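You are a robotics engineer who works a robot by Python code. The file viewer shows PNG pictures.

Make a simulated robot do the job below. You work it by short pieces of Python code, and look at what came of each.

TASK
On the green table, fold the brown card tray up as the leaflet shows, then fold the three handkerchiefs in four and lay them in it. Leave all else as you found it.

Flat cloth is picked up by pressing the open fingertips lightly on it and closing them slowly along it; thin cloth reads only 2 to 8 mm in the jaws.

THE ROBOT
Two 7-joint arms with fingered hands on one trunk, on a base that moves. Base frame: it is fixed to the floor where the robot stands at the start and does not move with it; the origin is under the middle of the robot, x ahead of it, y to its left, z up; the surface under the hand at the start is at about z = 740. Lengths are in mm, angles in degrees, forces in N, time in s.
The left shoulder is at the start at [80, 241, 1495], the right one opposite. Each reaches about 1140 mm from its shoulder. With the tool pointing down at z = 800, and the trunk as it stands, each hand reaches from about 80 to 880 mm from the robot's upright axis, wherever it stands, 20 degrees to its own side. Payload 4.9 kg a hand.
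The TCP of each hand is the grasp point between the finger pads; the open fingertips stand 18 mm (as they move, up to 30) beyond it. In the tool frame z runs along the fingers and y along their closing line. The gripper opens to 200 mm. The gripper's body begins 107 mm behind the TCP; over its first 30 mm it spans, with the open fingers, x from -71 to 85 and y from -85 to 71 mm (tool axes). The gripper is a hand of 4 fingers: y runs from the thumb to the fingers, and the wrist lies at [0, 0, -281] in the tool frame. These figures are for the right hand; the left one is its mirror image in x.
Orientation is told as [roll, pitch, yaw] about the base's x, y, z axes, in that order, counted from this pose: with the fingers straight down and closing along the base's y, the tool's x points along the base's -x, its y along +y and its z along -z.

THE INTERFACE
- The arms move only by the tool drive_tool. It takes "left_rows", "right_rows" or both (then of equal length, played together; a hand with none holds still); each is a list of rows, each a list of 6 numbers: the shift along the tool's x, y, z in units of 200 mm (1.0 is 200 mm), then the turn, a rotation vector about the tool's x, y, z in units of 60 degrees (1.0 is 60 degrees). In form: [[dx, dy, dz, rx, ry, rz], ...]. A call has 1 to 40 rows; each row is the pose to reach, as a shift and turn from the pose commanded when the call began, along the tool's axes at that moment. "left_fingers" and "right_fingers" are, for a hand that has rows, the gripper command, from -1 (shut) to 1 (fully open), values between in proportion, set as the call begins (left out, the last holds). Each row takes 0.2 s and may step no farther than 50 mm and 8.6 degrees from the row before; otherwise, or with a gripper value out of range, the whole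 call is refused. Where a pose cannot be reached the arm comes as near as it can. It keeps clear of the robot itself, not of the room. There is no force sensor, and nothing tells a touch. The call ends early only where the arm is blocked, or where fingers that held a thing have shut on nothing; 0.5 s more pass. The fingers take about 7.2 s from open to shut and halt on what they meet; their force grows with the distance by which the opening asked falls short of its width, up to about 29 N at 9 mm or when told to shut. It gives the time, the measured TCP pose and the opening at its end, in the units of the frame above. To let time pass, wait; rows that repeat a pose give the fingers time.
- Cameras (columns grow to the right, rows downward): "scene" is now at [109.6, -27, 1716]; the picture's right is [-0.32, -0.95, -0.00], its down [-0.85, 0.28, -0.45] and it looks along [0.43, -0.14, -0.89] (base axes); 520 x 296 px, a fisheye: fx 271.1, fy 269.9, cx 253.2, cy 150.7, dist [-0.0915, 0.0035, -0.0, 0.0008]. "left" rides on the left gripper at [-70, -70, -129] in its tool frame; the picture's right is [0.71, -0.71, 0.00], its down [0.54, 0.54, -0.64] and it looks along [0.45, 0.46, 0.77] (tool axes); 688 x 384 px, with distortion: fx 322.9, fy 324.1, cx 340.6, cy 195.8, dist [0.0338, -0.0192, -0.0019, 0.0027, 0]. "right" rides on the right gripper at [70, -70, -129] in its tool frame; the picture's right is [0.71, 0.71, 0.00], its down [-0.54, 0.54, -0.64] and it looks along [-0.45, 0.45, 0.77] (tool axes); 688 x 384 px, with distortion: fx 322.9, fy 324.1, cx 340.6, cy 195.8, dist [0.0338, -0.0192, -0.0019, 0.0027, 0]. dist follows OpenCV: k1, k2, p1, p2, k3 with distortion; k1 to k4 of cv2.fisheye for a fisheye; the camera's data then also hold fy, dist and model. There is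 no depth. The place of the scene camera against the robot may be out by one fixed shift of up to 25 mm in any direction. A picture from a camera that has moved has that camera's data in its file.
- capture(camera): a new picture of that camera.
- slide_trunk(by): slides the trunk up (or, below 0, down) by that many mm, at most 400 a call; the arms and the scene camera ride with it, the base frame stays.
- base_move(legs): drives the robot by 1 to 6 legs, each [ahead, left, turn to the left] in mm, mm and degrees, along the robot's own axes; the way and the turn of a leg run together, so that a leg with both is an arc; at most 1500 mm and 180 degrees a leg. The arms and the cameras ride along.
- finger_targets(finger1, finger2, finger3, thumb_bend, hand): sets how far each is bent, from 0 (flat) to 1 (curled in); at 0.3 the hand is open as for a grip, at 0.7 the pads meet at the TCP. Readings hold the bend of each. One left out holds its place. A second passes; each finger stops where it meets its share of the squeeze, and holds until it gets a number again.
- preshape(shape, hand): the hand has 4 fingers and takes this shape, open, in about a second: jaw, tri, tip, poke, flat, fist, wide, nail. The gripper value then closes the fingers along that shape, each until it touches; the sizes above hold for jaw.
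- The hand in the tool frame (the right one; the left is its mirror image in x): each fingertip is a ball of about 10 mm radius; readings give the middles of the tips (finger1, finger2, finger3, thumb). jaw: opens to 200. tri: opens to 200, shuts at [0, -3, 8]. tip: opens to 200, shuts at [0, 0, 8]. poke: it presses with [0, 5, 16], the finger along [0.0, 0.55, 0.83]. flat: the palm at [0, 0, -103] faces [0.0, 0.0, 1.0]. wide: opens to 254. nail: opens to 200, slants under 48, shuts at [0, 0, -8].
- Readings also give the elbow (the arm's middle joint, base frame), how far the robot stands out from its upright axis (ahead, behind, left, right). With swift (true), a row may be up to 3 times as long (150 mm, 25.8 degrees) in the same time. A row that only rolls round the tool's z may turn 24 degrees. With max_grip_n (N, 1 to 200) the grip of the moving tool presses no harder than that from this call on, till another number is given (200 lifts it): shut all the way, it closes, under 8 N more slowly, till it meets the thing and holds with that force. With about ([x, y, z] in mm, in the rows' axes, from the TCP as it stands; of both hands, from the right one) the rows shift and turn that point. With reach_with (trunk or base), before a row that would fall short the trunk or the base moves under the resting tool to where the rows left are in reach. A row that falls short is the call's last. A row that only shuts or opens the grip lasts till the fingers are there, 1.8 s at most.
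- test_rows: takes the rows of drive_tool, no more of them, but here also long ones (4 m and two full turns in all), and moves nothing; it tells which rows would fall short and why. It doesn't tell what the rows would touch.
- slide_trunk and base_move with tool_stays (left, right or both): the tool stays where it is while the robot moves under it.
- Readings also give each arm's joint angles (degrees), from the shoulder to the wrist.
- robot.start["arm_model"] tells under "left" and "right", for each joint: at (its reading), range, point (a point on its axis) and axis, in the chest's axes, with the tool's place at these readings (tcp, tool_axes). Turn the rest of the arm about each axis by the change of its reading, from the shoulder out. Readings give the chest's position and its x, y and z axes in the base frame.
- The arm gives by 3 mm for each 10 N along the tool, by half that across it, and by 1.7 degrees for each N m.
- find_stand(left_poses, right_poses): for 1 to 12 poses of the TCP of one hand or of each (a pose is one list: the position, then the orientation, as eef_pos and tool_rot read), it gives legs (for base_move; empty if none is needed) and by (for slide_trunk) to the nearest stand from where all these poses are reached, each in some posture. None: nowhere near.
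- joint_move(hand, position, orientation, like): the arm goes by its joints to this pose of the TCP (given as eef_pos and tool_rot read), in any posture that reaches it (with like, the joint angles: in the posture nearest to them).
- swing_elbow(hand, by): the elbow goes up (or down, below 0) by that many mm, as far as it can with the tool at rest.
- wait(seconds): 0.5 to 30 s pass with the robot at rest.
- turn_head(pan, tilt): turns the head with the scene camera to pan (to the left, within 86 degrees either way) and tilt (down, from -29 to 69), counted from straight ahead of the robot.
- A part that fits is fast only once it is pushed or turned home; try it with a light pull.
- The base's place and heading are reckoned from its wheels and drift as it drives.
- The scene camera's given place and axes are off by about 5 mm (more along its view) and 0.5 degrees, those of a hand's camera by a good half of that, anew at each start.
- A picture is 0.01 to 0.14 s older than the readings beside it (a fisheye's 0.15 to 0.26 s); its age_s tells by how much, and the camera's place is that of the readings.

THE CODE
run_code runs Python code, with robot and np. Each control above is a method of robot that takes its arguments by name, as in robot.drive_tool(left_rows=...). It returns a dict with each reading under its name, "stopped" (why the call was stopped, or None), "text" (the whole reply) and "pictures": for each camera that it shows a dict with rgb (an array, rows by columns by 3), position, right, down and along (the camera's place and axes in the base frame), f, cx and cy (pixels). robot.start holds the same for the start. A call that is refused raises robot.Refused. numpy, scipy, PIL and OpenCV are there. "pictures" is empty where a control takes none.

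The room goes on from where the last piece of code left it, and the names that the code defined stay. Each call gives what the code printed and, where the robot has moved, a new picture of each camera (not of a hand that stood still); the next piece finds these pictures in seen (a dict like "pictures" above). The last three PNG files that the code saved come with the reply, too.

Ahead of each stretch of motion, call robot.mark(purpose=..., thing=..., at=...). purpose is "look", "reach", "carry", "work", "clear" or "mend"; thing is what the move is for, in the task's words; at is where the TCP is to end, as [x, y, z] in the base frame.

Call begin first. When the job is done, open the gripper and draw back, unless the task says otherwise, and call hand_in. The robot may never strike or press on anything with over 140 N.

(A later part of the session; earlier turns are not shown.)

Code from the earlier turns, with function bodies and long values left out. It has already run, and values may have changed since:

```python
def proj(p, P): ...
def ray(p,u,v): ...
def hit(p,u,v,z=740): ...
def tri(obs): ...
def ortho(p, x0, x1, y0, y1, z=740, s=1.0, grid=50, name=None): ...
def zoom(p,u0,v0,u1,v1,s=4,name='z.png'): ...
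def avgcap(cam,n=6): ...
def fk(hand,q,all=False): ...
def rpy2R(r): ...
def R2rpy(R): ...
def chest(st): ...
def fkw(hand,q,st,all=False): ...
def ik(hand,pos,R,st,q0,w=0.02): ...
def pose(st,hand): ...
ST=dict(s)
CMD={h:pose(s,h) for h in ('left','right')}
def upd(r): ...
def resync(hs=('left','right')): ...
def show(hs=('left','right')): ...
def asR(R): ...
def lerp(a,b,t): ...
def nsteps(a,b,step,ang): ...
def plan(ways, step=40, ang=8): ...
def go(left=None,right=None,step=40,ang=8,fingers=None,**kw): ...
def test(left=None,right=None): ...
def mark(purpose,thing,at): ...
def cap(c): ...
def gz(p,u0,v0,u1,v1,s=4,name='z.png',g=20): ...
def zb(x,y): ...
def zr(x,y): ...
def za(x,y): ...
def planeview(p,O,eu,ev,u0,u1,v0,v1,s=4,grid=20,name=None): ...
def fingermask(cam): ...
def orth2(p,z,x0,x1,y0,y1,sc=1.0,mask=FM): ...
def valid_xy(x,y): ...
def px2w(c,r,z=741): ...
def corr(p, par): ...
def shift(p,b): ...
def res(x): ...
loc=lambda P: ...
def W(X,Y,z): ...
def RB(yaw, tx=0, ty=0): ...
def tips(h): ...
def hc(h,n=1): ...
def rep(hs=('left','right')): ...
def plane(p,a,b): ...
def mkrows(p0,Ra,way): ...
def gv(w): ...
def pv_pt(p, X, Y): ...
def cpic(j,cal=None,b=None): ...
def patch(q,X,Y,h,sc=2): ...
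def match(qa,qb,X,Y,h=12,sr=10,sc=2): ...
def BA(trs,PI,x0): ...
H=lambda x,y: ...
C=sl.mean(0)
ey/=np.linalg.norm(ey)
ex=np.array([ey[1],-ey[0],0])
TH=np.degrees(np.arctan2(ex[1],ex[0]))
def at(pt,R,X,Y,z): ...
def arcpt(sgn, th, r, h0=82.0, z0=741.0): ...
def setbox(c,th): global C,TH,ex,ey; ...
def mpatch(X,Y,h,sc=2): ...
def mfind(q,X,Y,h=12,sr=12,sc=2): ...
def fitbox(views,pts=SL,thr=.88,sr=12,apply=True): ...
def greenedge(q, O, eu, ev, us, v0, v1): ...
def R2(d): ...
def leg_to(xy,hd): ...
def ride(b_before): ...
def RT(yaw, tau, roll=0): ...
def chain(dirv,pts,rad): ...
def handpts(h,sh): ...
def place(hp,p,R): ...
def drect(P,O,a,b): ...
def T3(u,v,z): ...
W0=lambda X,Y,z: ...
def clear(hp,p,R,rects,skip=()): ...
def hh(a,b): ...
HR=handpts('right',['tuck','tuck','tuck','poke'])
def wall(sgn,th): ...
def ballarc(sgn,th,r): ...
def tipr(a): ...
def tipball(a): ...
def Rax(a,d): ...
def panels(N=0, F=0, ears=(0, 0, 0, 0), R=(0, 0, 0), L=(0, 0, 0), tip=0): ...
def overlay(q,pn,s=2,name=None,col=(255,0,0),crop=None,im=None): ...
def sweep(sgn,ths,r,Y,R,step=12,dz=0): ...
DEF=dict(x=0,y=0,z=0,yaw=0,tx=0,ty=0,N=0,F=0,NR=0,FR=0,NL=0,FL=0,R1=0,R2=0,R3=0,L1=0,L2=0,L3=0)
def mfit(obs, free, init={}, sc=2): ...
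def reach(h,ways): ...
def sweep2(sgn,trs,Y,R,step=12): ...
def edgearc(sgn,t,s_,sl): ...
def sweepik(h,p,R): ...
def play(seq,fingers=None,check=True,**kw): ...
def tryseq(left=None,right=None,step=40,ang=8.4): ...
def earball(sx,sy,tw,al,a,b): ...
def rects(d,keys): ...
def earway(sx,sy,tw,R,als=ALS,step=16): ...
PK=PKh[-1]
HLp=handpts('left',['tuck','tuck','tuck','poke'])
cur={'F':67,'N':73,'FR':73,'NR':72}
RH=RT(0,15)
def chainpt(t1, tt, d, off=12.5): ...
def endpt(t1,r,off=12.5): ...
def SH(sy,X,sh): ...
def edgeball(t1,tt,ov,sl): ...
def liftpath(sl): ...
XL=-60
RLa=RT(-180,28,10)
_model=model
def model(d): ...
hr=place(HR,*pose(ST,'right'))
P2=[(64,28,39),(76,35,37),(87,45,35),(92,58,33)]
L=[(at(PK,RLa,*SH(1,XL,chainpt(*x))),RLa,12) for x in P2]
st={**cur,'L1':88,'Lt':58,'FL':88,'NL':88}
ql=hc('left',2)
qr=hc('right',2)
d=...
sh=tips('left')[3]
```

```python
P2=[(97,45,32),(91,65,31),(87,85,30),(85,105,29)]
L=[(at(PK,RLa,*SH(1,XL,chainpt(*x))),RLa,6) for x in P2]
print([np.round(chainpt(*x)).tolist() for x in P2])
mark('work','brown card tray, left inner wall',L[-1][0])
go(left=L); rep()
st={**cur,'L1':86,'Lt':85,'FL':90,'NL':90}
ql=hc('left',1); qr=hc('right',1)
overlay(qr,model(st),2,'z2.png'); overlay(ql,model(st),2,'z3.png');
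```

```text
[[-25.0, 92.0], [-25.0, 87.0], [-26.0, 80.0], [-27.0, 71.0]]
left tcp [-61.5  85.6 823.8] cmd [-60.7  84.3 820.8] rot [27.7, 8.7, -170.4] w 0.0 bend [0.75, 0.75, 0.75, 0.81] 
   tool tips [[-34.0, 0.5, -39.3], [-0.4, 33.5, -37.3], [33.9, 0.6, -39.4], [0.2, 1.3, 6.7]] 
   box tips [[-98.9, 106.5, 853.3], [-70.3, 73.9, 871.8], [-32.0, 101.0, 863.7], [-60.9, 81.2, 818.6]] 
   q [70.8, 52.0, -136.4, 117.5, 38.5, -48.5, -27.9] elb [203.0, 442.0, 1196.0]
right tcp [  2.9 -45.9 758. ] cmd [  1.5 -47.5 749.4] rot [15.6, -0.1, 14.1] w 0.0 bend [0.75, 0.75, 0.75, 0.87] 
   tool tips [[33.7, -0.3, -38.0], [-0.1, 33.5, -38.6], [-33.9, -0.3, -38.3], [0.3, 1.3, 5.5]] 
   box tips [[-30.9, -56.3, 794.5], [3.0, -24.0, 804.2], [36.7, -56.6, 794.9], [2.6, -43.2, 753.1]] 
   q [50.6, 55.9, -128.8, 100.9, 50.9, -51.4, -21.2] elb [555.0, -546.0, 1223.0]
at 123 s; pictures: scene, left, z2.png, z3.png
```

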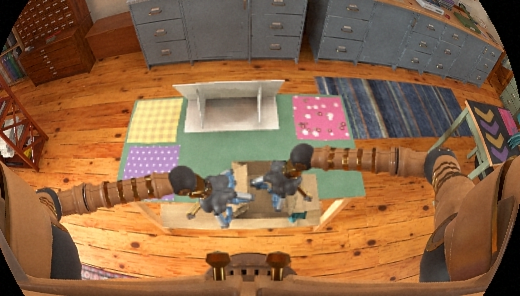

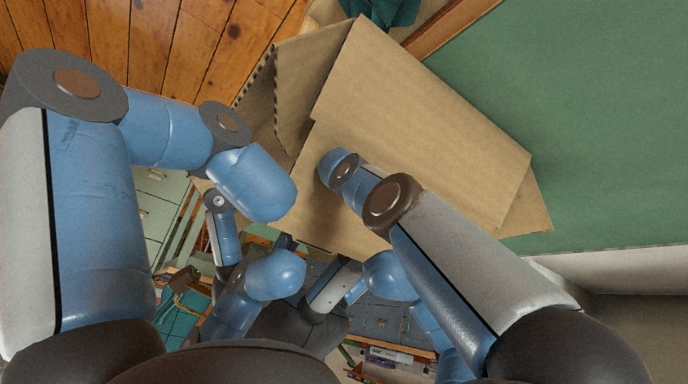

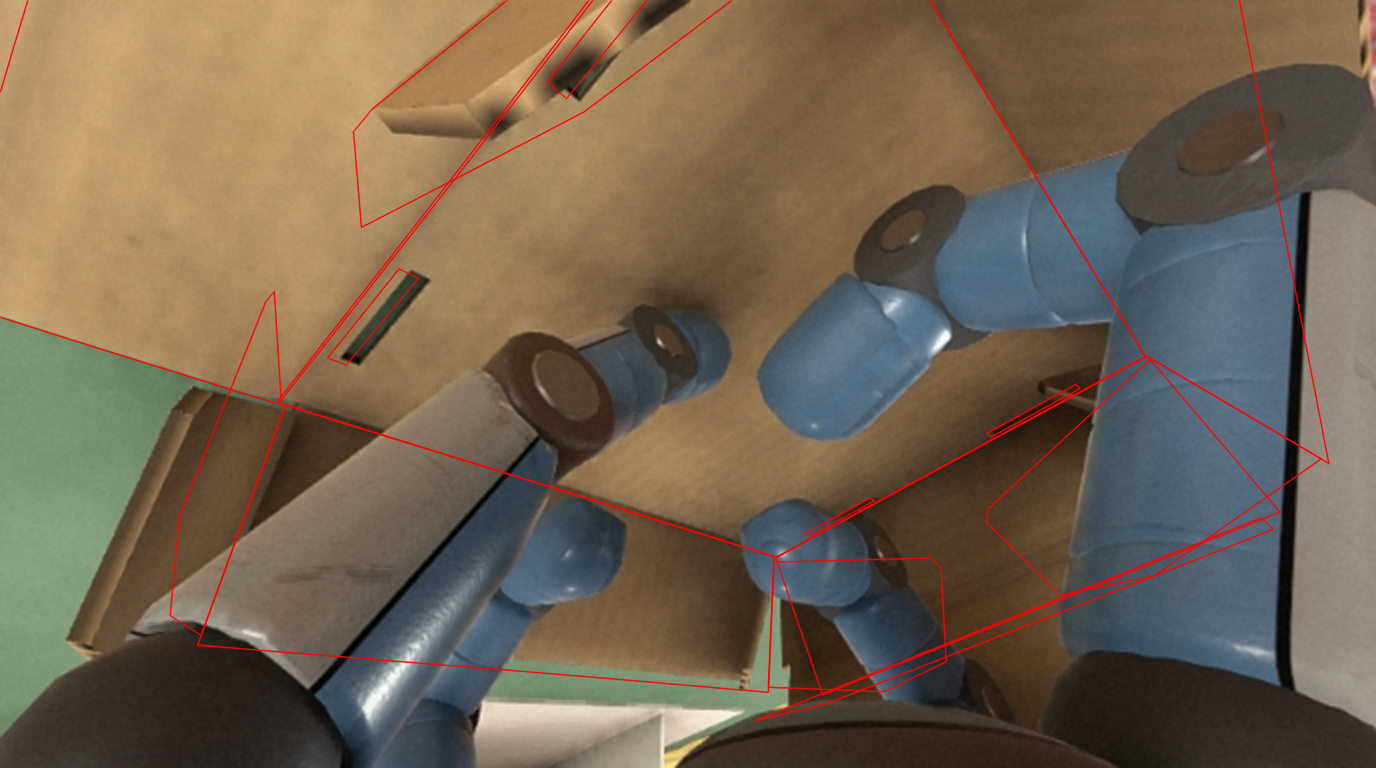

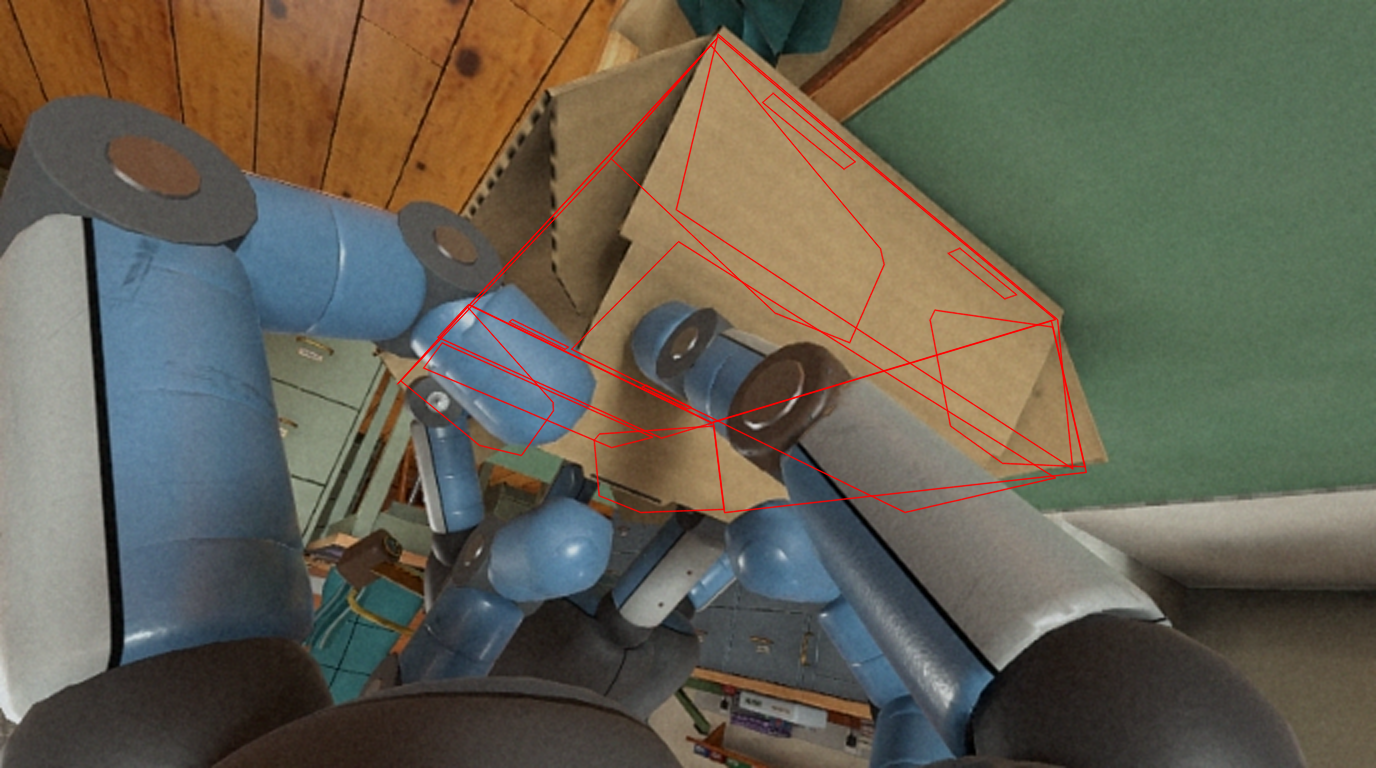

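```python
d=mfit([(ql,('Le',3),(621,233)),(ql,('Li',2,3),(600,480)),(ql,('Li',2,3),(700,512)),(ql,('Li',0,3),(590,320)),(ql,('N',2),(547,92)),(ql,('F',2),(1107,461)),(ql,('NL',1,2),(552,240))],['L1','Lt','N','F','NL'],{**cur,'L1':105,'Lt':30,'NL':120,'FL':120})
L=[(at(PK,RLa,*SH(1,XL,sh)),RLa,20) for sh in((-10,88),(15,90),(45,82),(75,68),(100,62))]
mark('clear','brown card tray, left end wall',L[-1][0])
go(left=L); rep()
st={**cur,'L1':55,'Lt':15}
ql=hc('left',1); qr=hc('right',1)
overlay(qr,model(st),2,'z2.png'); overlay(ql,model(st),2,'z3.png');
```

```text
{'F': 48.0, 'N': 54.5, 'FR': 73.0, 'NR': 72.0, 'FL': 120.0, 'NL': 150.3, 'L1': 114.7, 'Lt': 16.2} res 2.4
left tcp [-61.6 212.2 812.5] cmd [-60.7 211.1 811.6] rot [27.7, 8.8, -170.4] w 0.0 bend [0.75, 0.75, 0.75, 0.78] 
   tool tips [[-34.0, 0.5, -39.3], [-0.4, 33.5, -37.3], [33.9, 0.6, -39.4], [0.4, -0.6, 8.1]] 
   box tips [[-99.0, 233.2, 841.9], [-70.4, 200.6, 860.5], [-32.1, 227.6, 852.4], [-60.3, 208.9, 805.2]] 
   q [77.0, 65.1, -141.7, 116.1, 50.0, -35.1, -39.0] elb [164.0, 505.0, 1275.0]
right tcp [  3.  -46.5 758.3] cmd [  1.5 -47.5 749.4] rot [15.6, -0.1, 14.0] w 0.0 bend [0.75, 0.75, 0.75, 0.84] 
   tool tips [[33.7, -0.3, -38.0], [-0.1, 33.5, -38.6], [-33.9, -0.3, -38.3], [0.1, 4.7, 6.3]] 
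   box tips [[-30.9, -56.9, 794.8], [3.1, -24.6, 804.5], [36.7, -57.3, 795.2], [2.9, -40.3, 753.5]] 
   q [50.7, 56.1, -128.7, 101.1, 50.9, -51.5, -21.2] elb [555.0, -547.0, 1222.0]
at 125 s; pictures: scene, left, z2.png, z3.png
```

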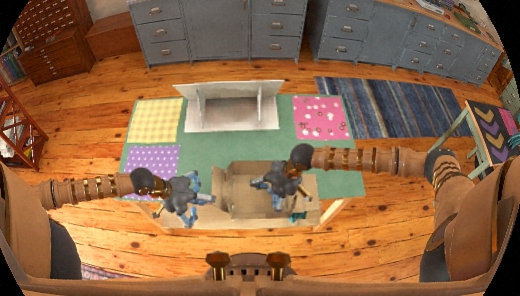

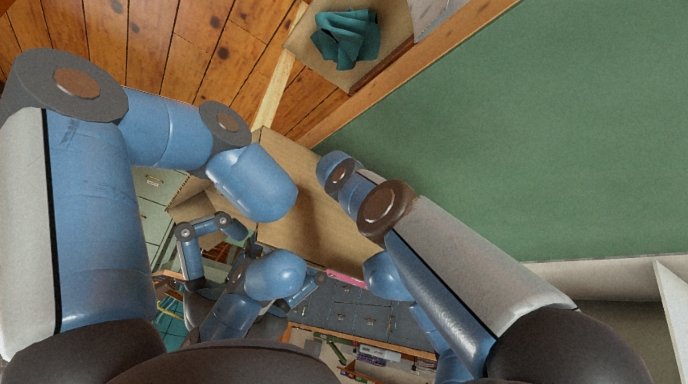

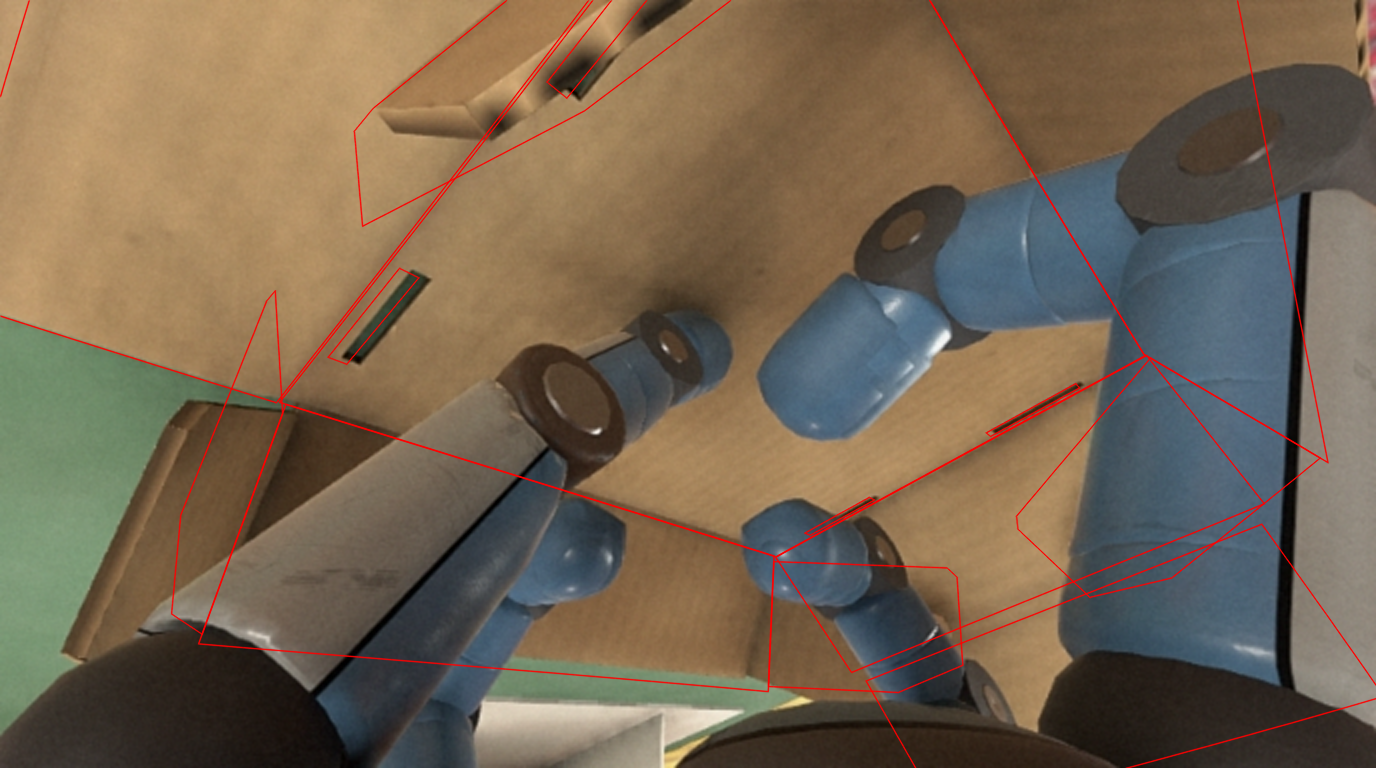

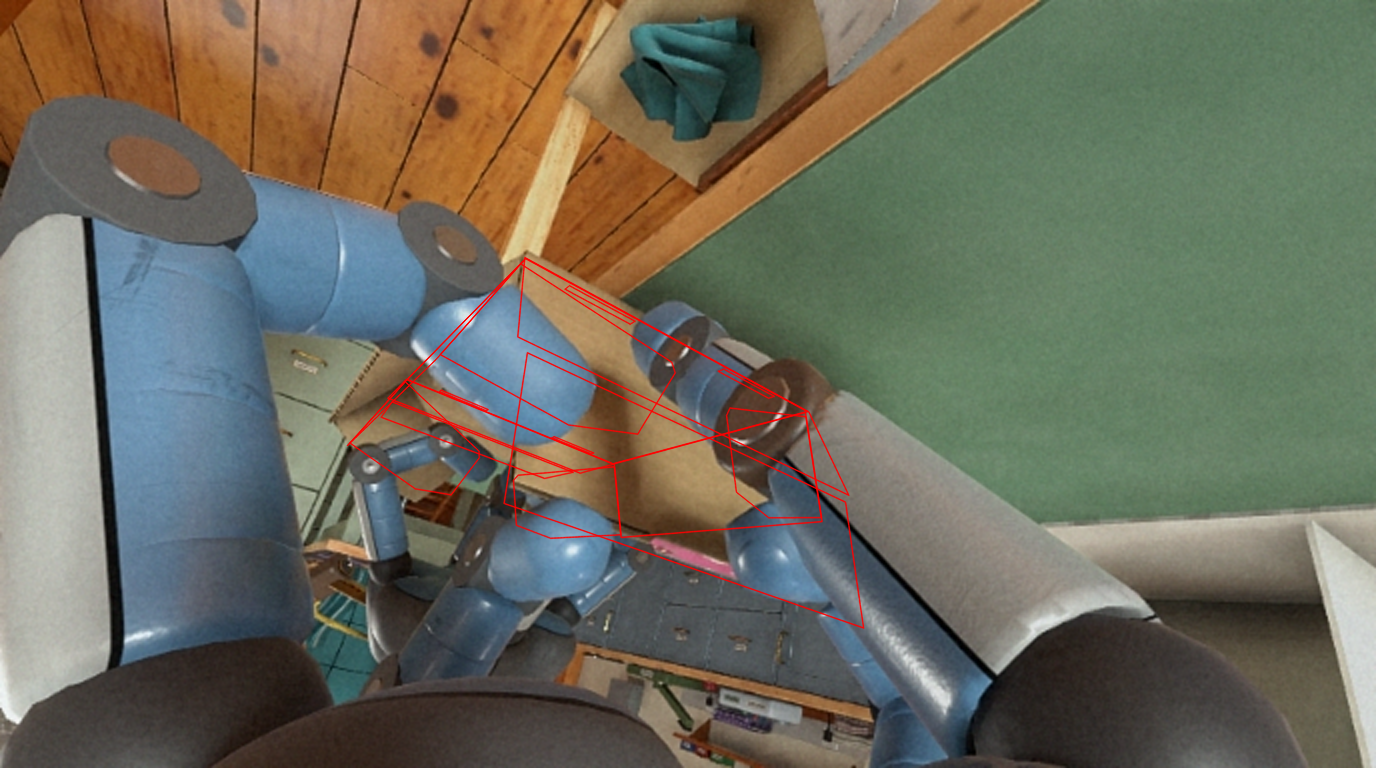

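```python
RV=RB(0); RLr=RT(-180,25)
Rr=[(at(PK,RH,3,-45,800),RH),(W(2,-88,845),RV)]
L=[(W(-40,250,830),RT(-180,27,6)),(W(0,290,858),RLr)]
mark('reach','brown card tray, long walls',W(2,-88,772))
go(left=L,right=Rr,step=35)
upd(robot.preshape(shape='wide',hand='right')); upd(robot.preshape(shape='tip',hand='left')); rep()
ql=hc('left',1); qr=hc('right',1)
st={**cur,'L1':52,'Lt':10,'N':55,'F':47}
overlay(qr,model(st),2,'z2.png'); overlay(ql,model(st),2,'z3.png');
```

```text
left tcp [ -1.  290.9 858.6] cmd [  0. 290. 858.] rot [25.3, 0.0, -165.7] w 187.9 bend [0.0, 0.33, 0.07, 0.32] 
   tool tips [[-141.7, -0.7, -9.7], [-0.4, 103.2, 8.8], [137.4, -0.4, -4.5], [-0.5, -103.5, 11.0]] 
   box tips [[-142.7, 295.6, 867.1], [-1.4, 193.8, 894.7], [136.4, 293.2, 862.5], [-1.5, 379.8, 804.4]] 
   q [73.2, 74.6, -133.5, 112.1, 76.4, -39.6, -48.4] elb [197.0, 534.0, 1348.0]
right tcp [  2.3 -87.4 843.8] cmd [  2. -88. 845.] rot [0.1, -0.2, 14.0] w 253.1 bend [0.11, 0.11, 0.11, 0.0] 
   tool tips [[138.1, 0.3, -9.0], [-0.2, 138.2, -8.9], [-138.3, 0.4, -8.5], [0.6, -136.2, -12.1]] 
   box tips [[-135.8, -86.5, 852.3], [3.2, 50.7, 852.9], [140.6, -87.7, 852.8], [1.0, -223.7, 855.7]] 
   q [46.0, 63.9, -124.8, 112.8, 50.2, -72.3, -9.0] elb [600.0, -538.0, 1276.0]
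at 129 s; pictures: scene, right, left, z2.png, z3.png
```

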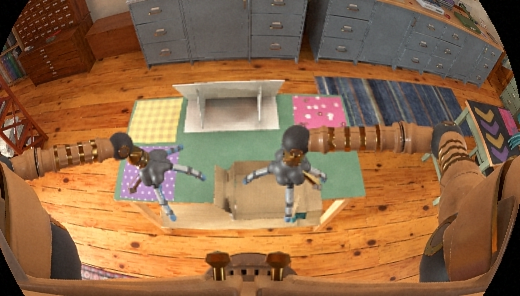

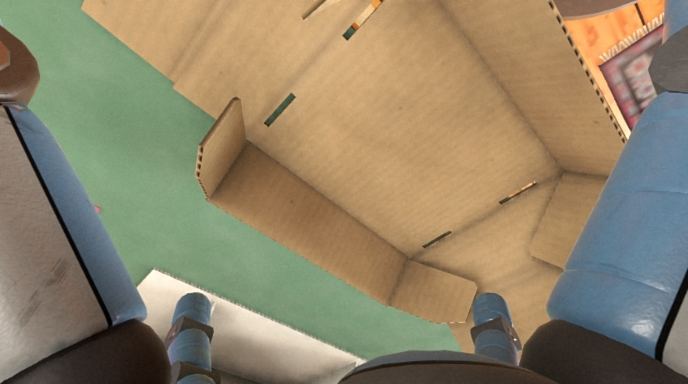

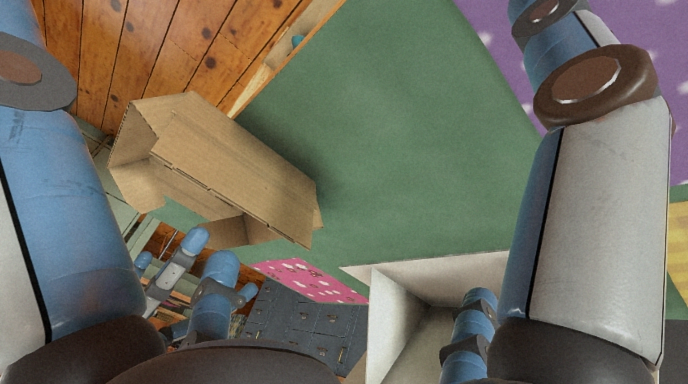

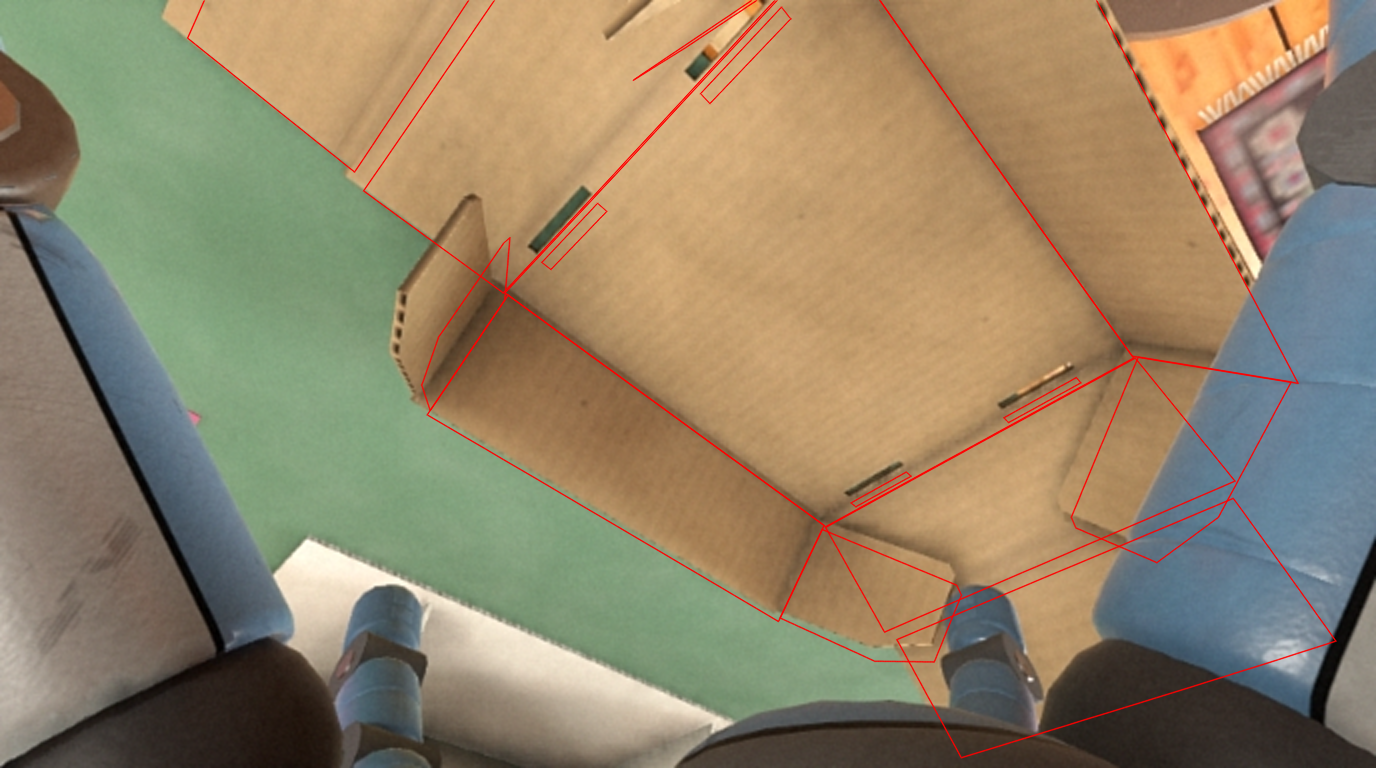

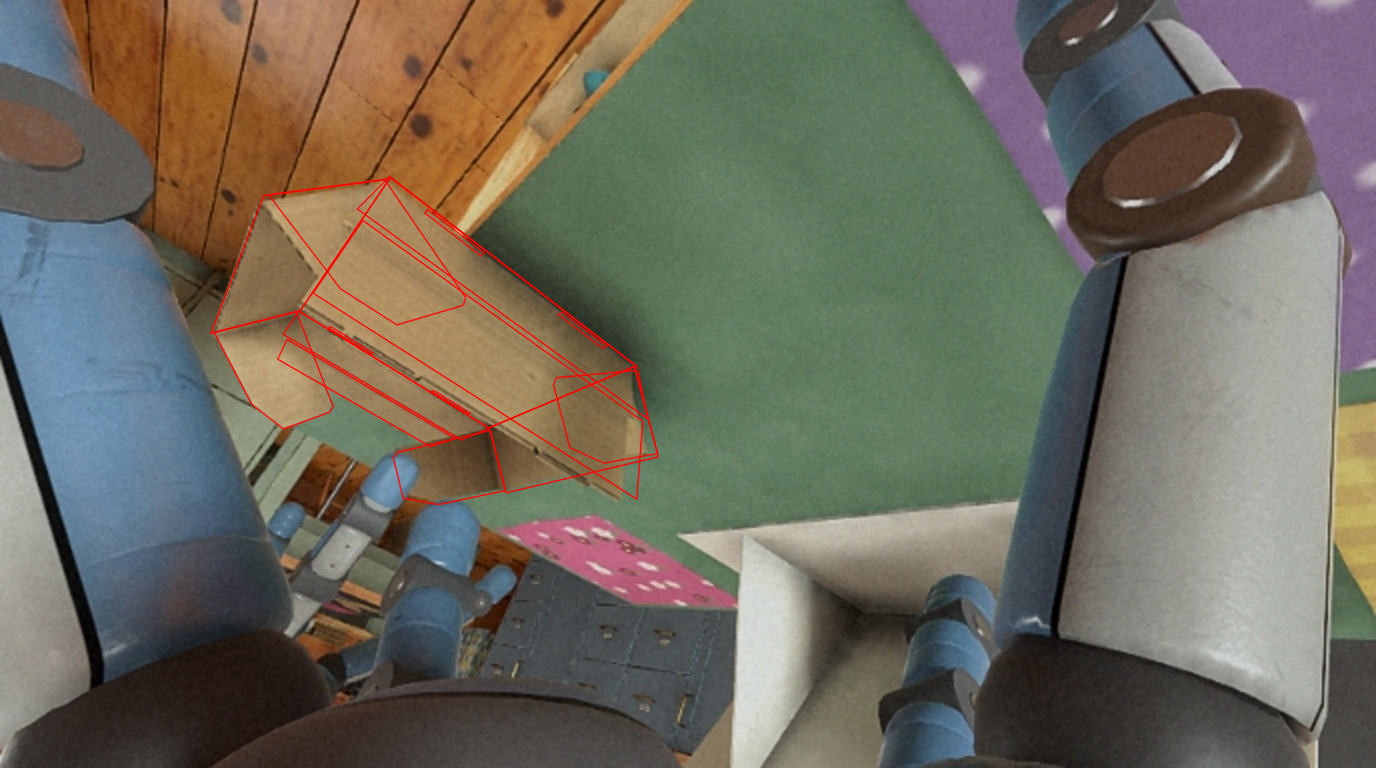

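```python
print(cur); rep()
ql=hc('left',4); qr=hc('right',4); qs=avgcap('scene',4)
overlay(ql,model(cur),2,'a.png'); overlay(qr,model(cur),2,'b.png')
zoom(qs,100,20,420,296,3,'c.png');
```

```text
{'F': 67, 'N': 73, 'FR': 73, 'NR': 72, 'FL': 72, 'NL': 72}
left tcp [ -1.  290.9 858.6] cmd [  0. 290. 858.] rot [25.3, 0.0, -165.7] w 187.9 bend [0.0, 0.33, 0.07, 0.32] 
   tool tips [[-141.7, -0.7, -9.7], [-0.4, 103.2, 8.8], [137.4, -0.4, -4.5], [-0.5, -103.5, 11.0]] 
   box tips [[-142.7, 295.6, 867.1], [-1.4, 193.8, 894.7], [136.4, 293.2, 862.5], [-1.5, 379.8, 804.4]] 
   q [73.2, 74.6, -133.5, 112.1, 76.4, -39.6, -48.4] elb [197.0, 534.0, 1348.0]
right tcp [  2.3 -87.4 843.8] cmd [  2. -88. 845.] rot [0.1, -0.2, 14.0] w 253.1 bend [0.11, 0.11, 0.11, 0.0] 
   tool tips [[138.1, 0.3, -9.0], [-0.2, 138.2, -8.9], [-138.3, 0.4, -8.5], [0.6, -136.2, -12.1]] 
   box tips [[-135.8, -86.5, 852.3], [3.2, 50.7, 852.9], [140.6, -87.7, 852.8], [1.0, -223.7, 855.7]] 
   q [46.0, 63.9, -124.8, 112.8, 50.2, -72.3, -9.0] elb [600.0, -538.0, 1276.0]
at 129 s; pictures: a.png, b.png, c.png
```

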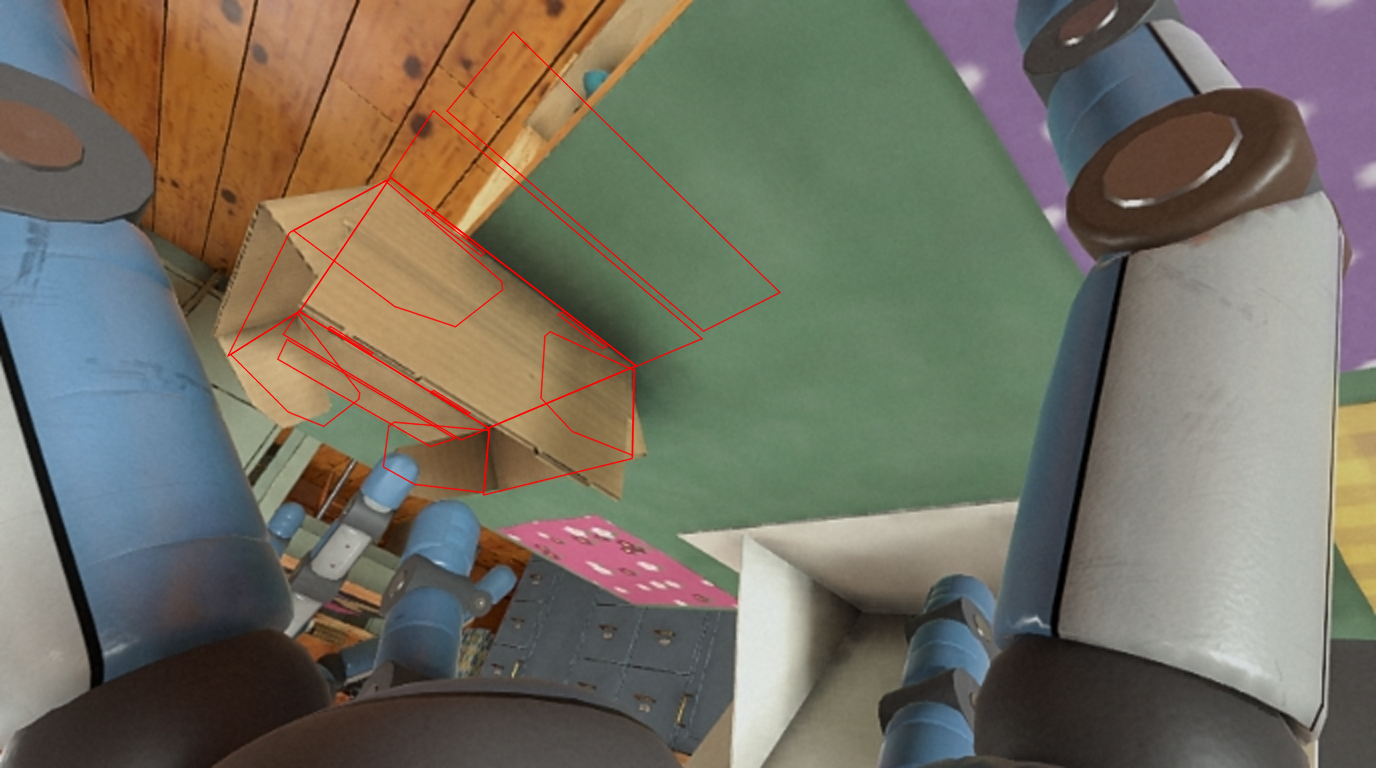

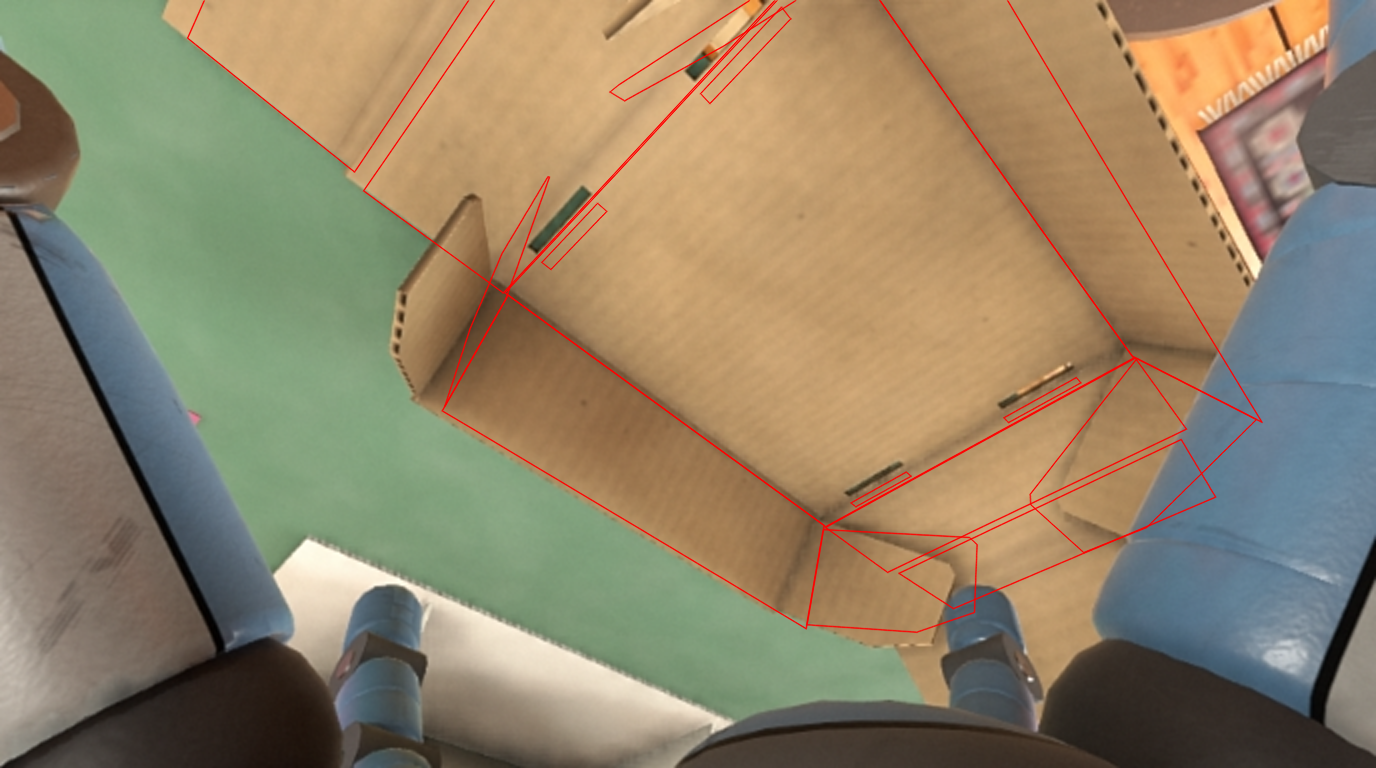

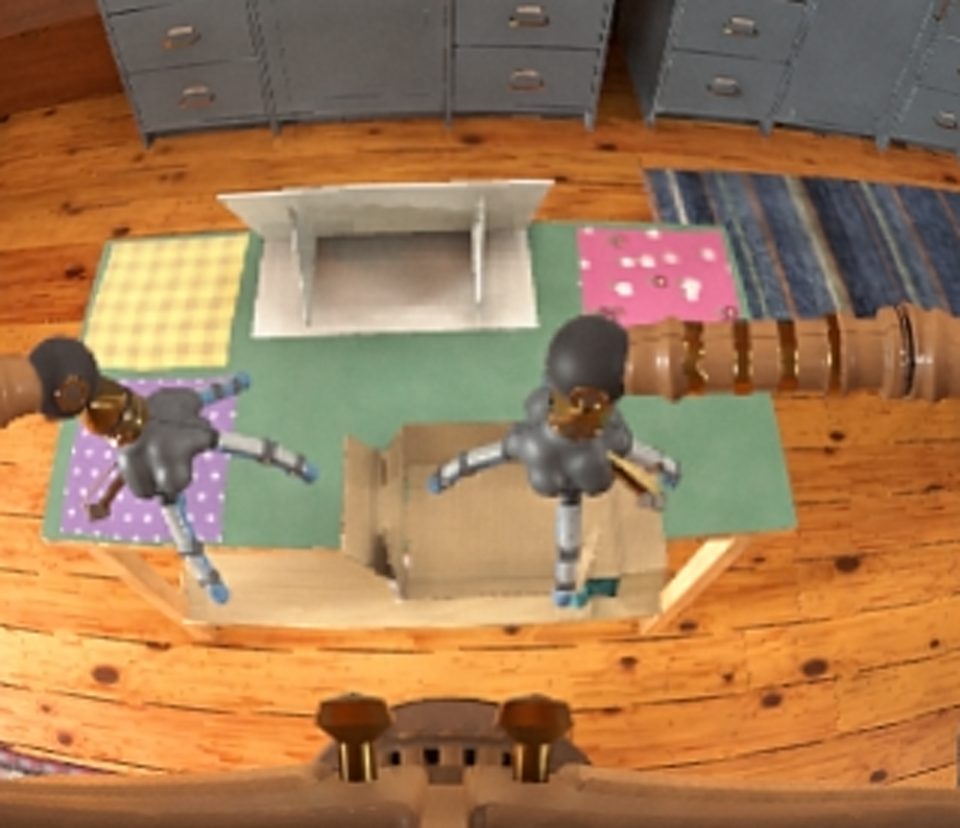

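```python
obs=[(qr,('m','s43-102',1,2),(533,249)),(qr,('m','s43-102',0,3),(587,190)),(qr,('m','s43102',1,2),(847,493)),(qr,('m','s43102',0,3),(902,465)),(qr,('m','s-43102',1,2),(1000,406)),(qr,('m','s-43102',0,3),(1072,366)),(qr,('m','s-43-102',1,2),(692,76))]
d=mfit(obs,['x','y','yaw'],{})
cur=dict(F=55,N=55,FR=70,NR=70,FL=70,NL=70,L1=54,Lt=10)
dd={**cur,**d}
overlay(ql,model(dd),2,'a.png'); overlay(qr,model(dd),2,'b.png');
```

```text
{'x': -1.8, 'y': -8.3, 'yaw': 0.1} res 1.2
at 129 s; pictures: a.png, b.png
```

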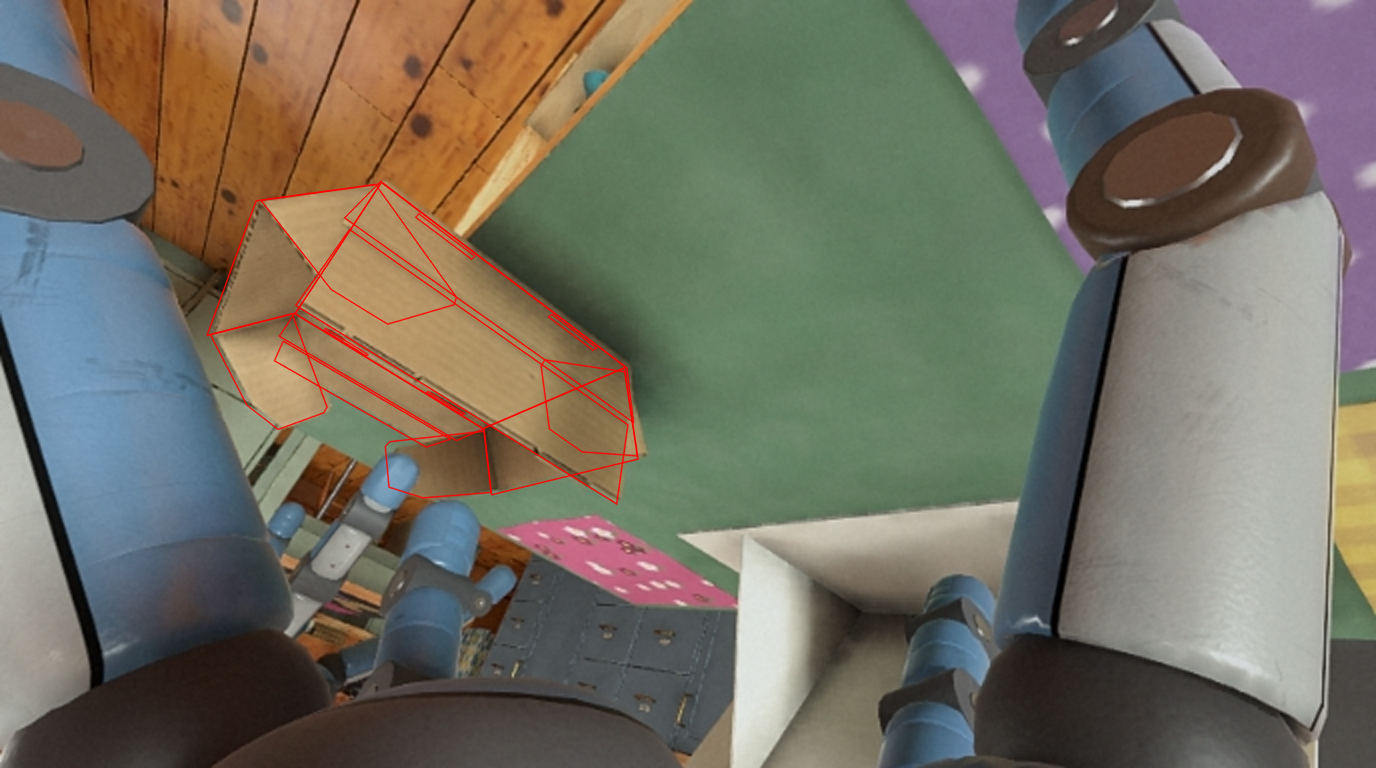

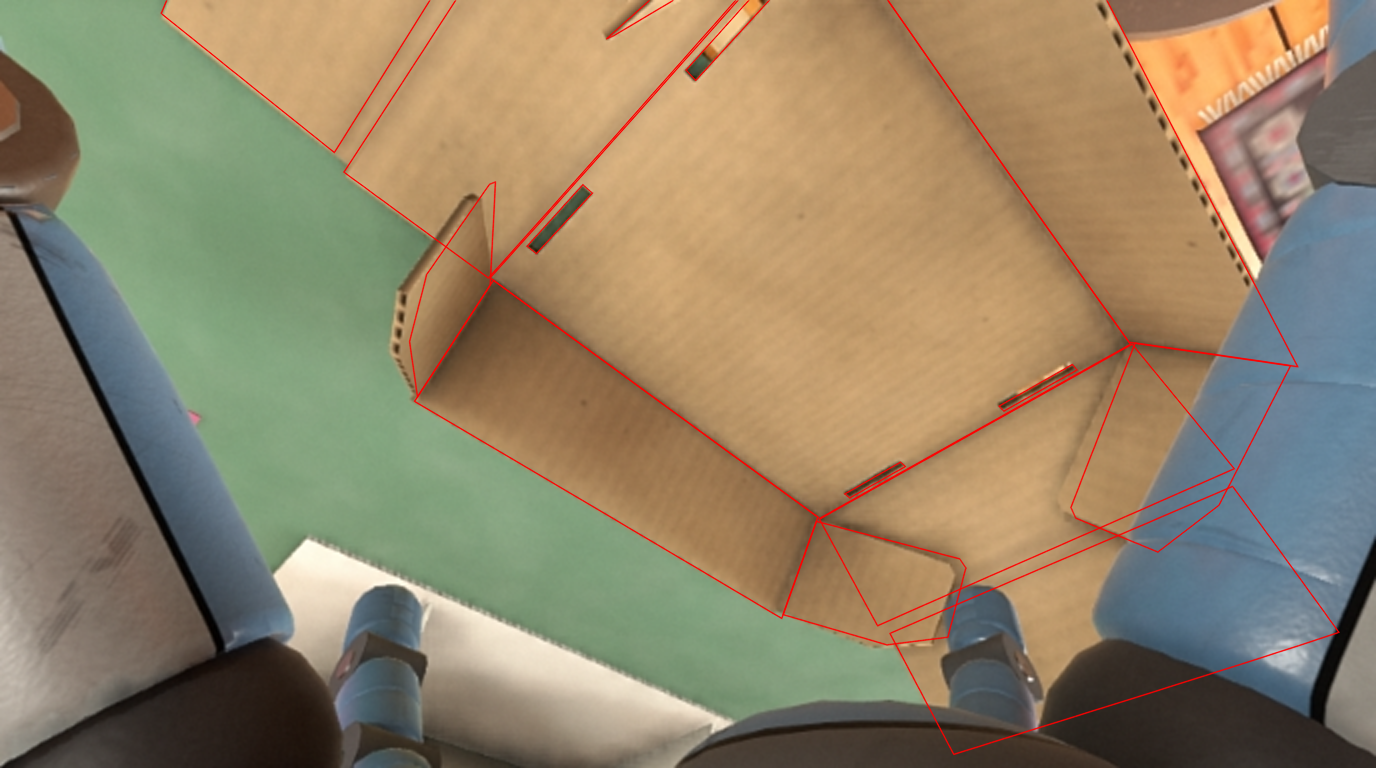

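```python
setbox(C+d['x']*ex+d['y']*ey,TH+d['yaw'])
RLr=RT(-180,25)
F2=lambda w: np.array([0,w/2+10,8.]); THB=lambda w: np.array([0,-w/2-10,8.])
pL0=CMD['left'][0].copy(); pL1=at(F2(42),RLr,*SH(1,0,(107,87)))
print(loc(pL0),loc(pL1))
mark('reach','card tray long walls',W(1,-86,770))
go(left=[(pL0+(pL1-pL0)*.1,RLr)],right=[(W(1,-86,771),RB(0),26)],fingers={'left':gv(42)})
rep()
qr=hc('right',2); overlay(qr,model(cur),2,'b.png');
```

```text
[  2.4 298.3 858. ] [  0.  245.5 824.1]
left tcp [  1.4 293.6 855.1] cmd [  2.1 293.  854.6] rot [25.0, -0.1, -165.4] w 98.8 bend [0.0, 0.53, 0.0, 0.48] 
   tool tips [[-146.4, 0.4, -12.7], [-0.3, 52.9, 7.9], [141.6, 0.3, -8.2], [0.1, -65.8, 7.6]] 
   box tips [[-145.0, 298.1, 867.0], [1.3, 242.3, 870.3], [143.0, 297.3, 862.4], [1.2, 350.0, 820.4]] 
   q [72.7, 73.9, -133.5, 111.9, 75.0, -39.8, -46.8] elb [200.0, 532.0, 1343.0]
right tcp [  1.1 -86.1 770.4] cmd [  1. -86. 771.] rot [0.0, 0.0, 14.4] w 253.1 bend [0.11, 0.11, 0.11, 0.0] 
   tool tips [[138.1, 0.3, -9.0], [-0.2, 138.2, -8.9], [-138.3, 0.4, -8.5], [0.6, -136.2, -12.1]] 
   box tips [[-137.0, -85.9, 779.4], [1.3, 52.1, 779.3], [139.4, -85.7, 778.9], [0.5, -222.3, 782.5]] 
   q [45.1, 59.6, -129.1, 103.9, 47.0, -66.0, -11.7] elb [586.0, -525.0, 1246.0]
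at 132 s; pictures: scene, right, left, b.png
```

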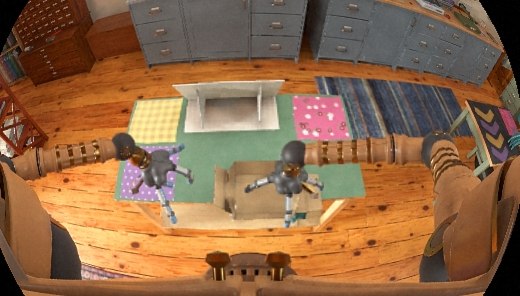

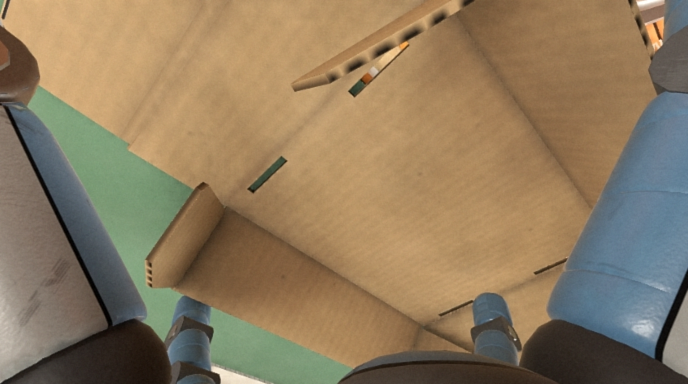

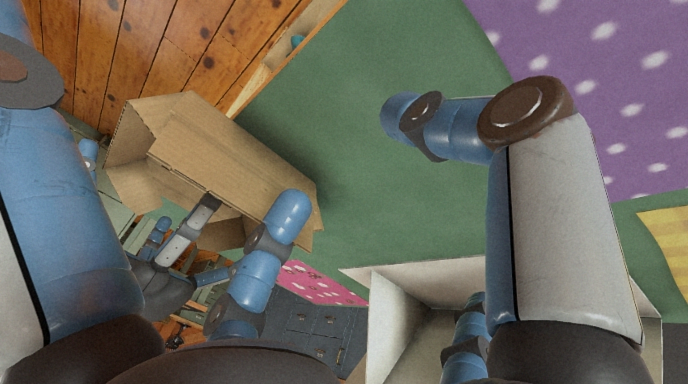

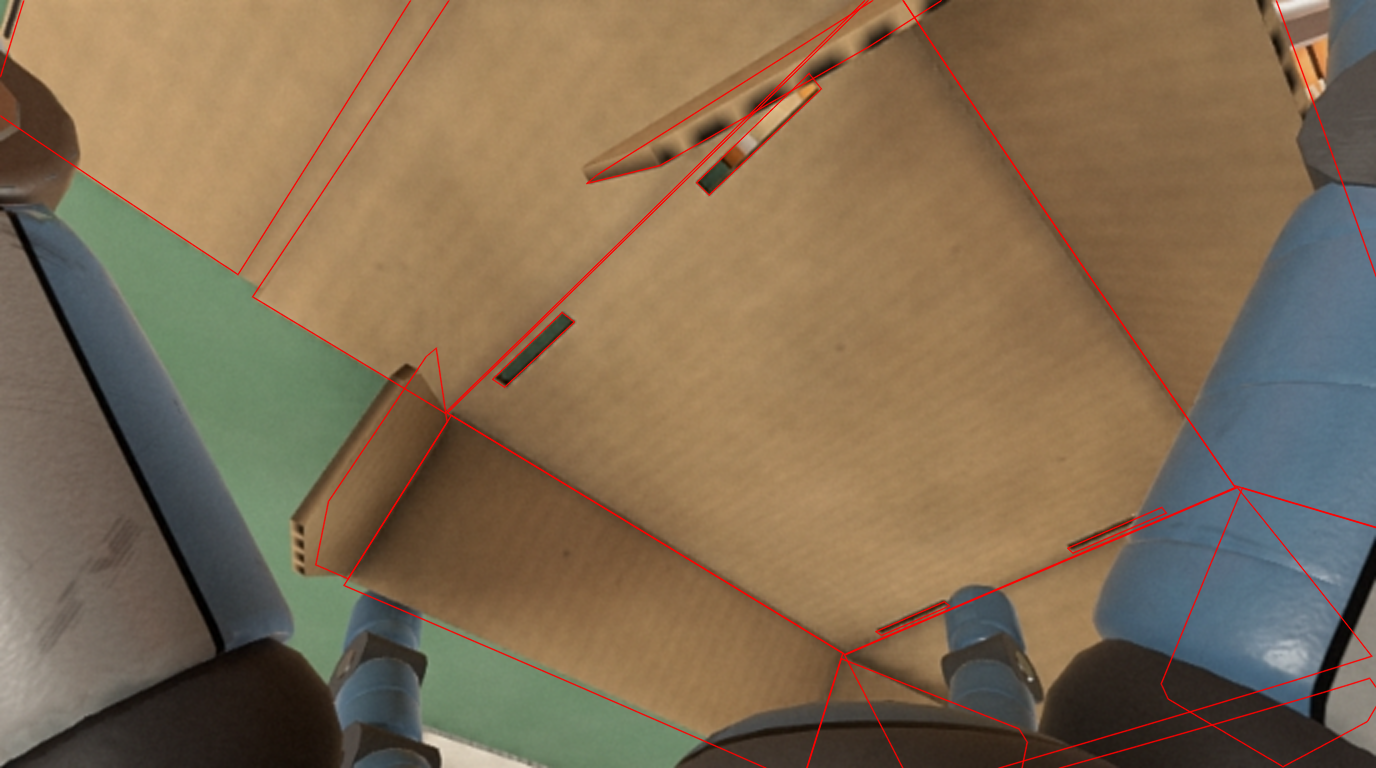

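```python
zs=list(np.linspace(771,792,7)[1:])+[792]*6+[788,780,772,767]
n=len(zs); pl=CMD['left'][0].copy()
seq={'right':[(W(0,-86,z),RB(0)) for z in zs],'left':[(pl+(pL1-pl)*min(1,(i+1)/12),RLr) for i in range(n)]}
mark('work','card tray long walls',W(0,-86,767))
play(seq,{'right':178/127-1})
rep()
cur.update(N=88,F=88)
qr=hc('right',2); overlay(qr,model(cur),2,'b.png'); ql=hc('left',2); overlay(ql,model(cur),2,'a.png');
```

```text
left tcp [ -0.2 246.4 824.5] cmd [  0.  245.5 824.1] rot [25.0, -0.1, -165.4] w 42.1 bend [0.0, 0.62, 0.0, 0.61] 
   tool tips [[-145.0, 0.0, -12.7], [0.6, 30.8, 8.0], [146.3, 0.0, -14.0], [0.3, -31.9, 7.5]] 
   box tips [[-145.2, 251.3, 836.3], [0.5, 215.1, 830.3], [146.1, 252.9, 836.9], [-0.0, 272.2, 804.2]] 
   q [69.3, 68.4, -133.9, 109.7, 68.1, -40.4, -40.5] elb [223.0, 511.0, 1303.0]
right tcp [  0.6 -85.9 766.7] cmd [ -0. -86. 767.] rot [0.0, 0.1, 14.4] w 167.2 bend [0.35, 0.36, 0.34, 0.37] 
   tool tips [[98.0, -0.2, 8.0], [0.2, 95.8, 9.9], [-98.7, 0.1, 8.3], [-0.7, -96.8, 7.5]] 
   box tips [[-97.4, -86.1, 758.9], [0.4, 9.9, 756.8], [99.3, -85.8, 758.2], [1.3, -182.7, 759.2]] 
   q [45.1, 59.2, -129.1, 103.5, 46.7, -65.9, -11.9] elb [584.0, -524.0, 1243.0]
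at 136 s; pictures: scene, right, left, b.png, a.png
```

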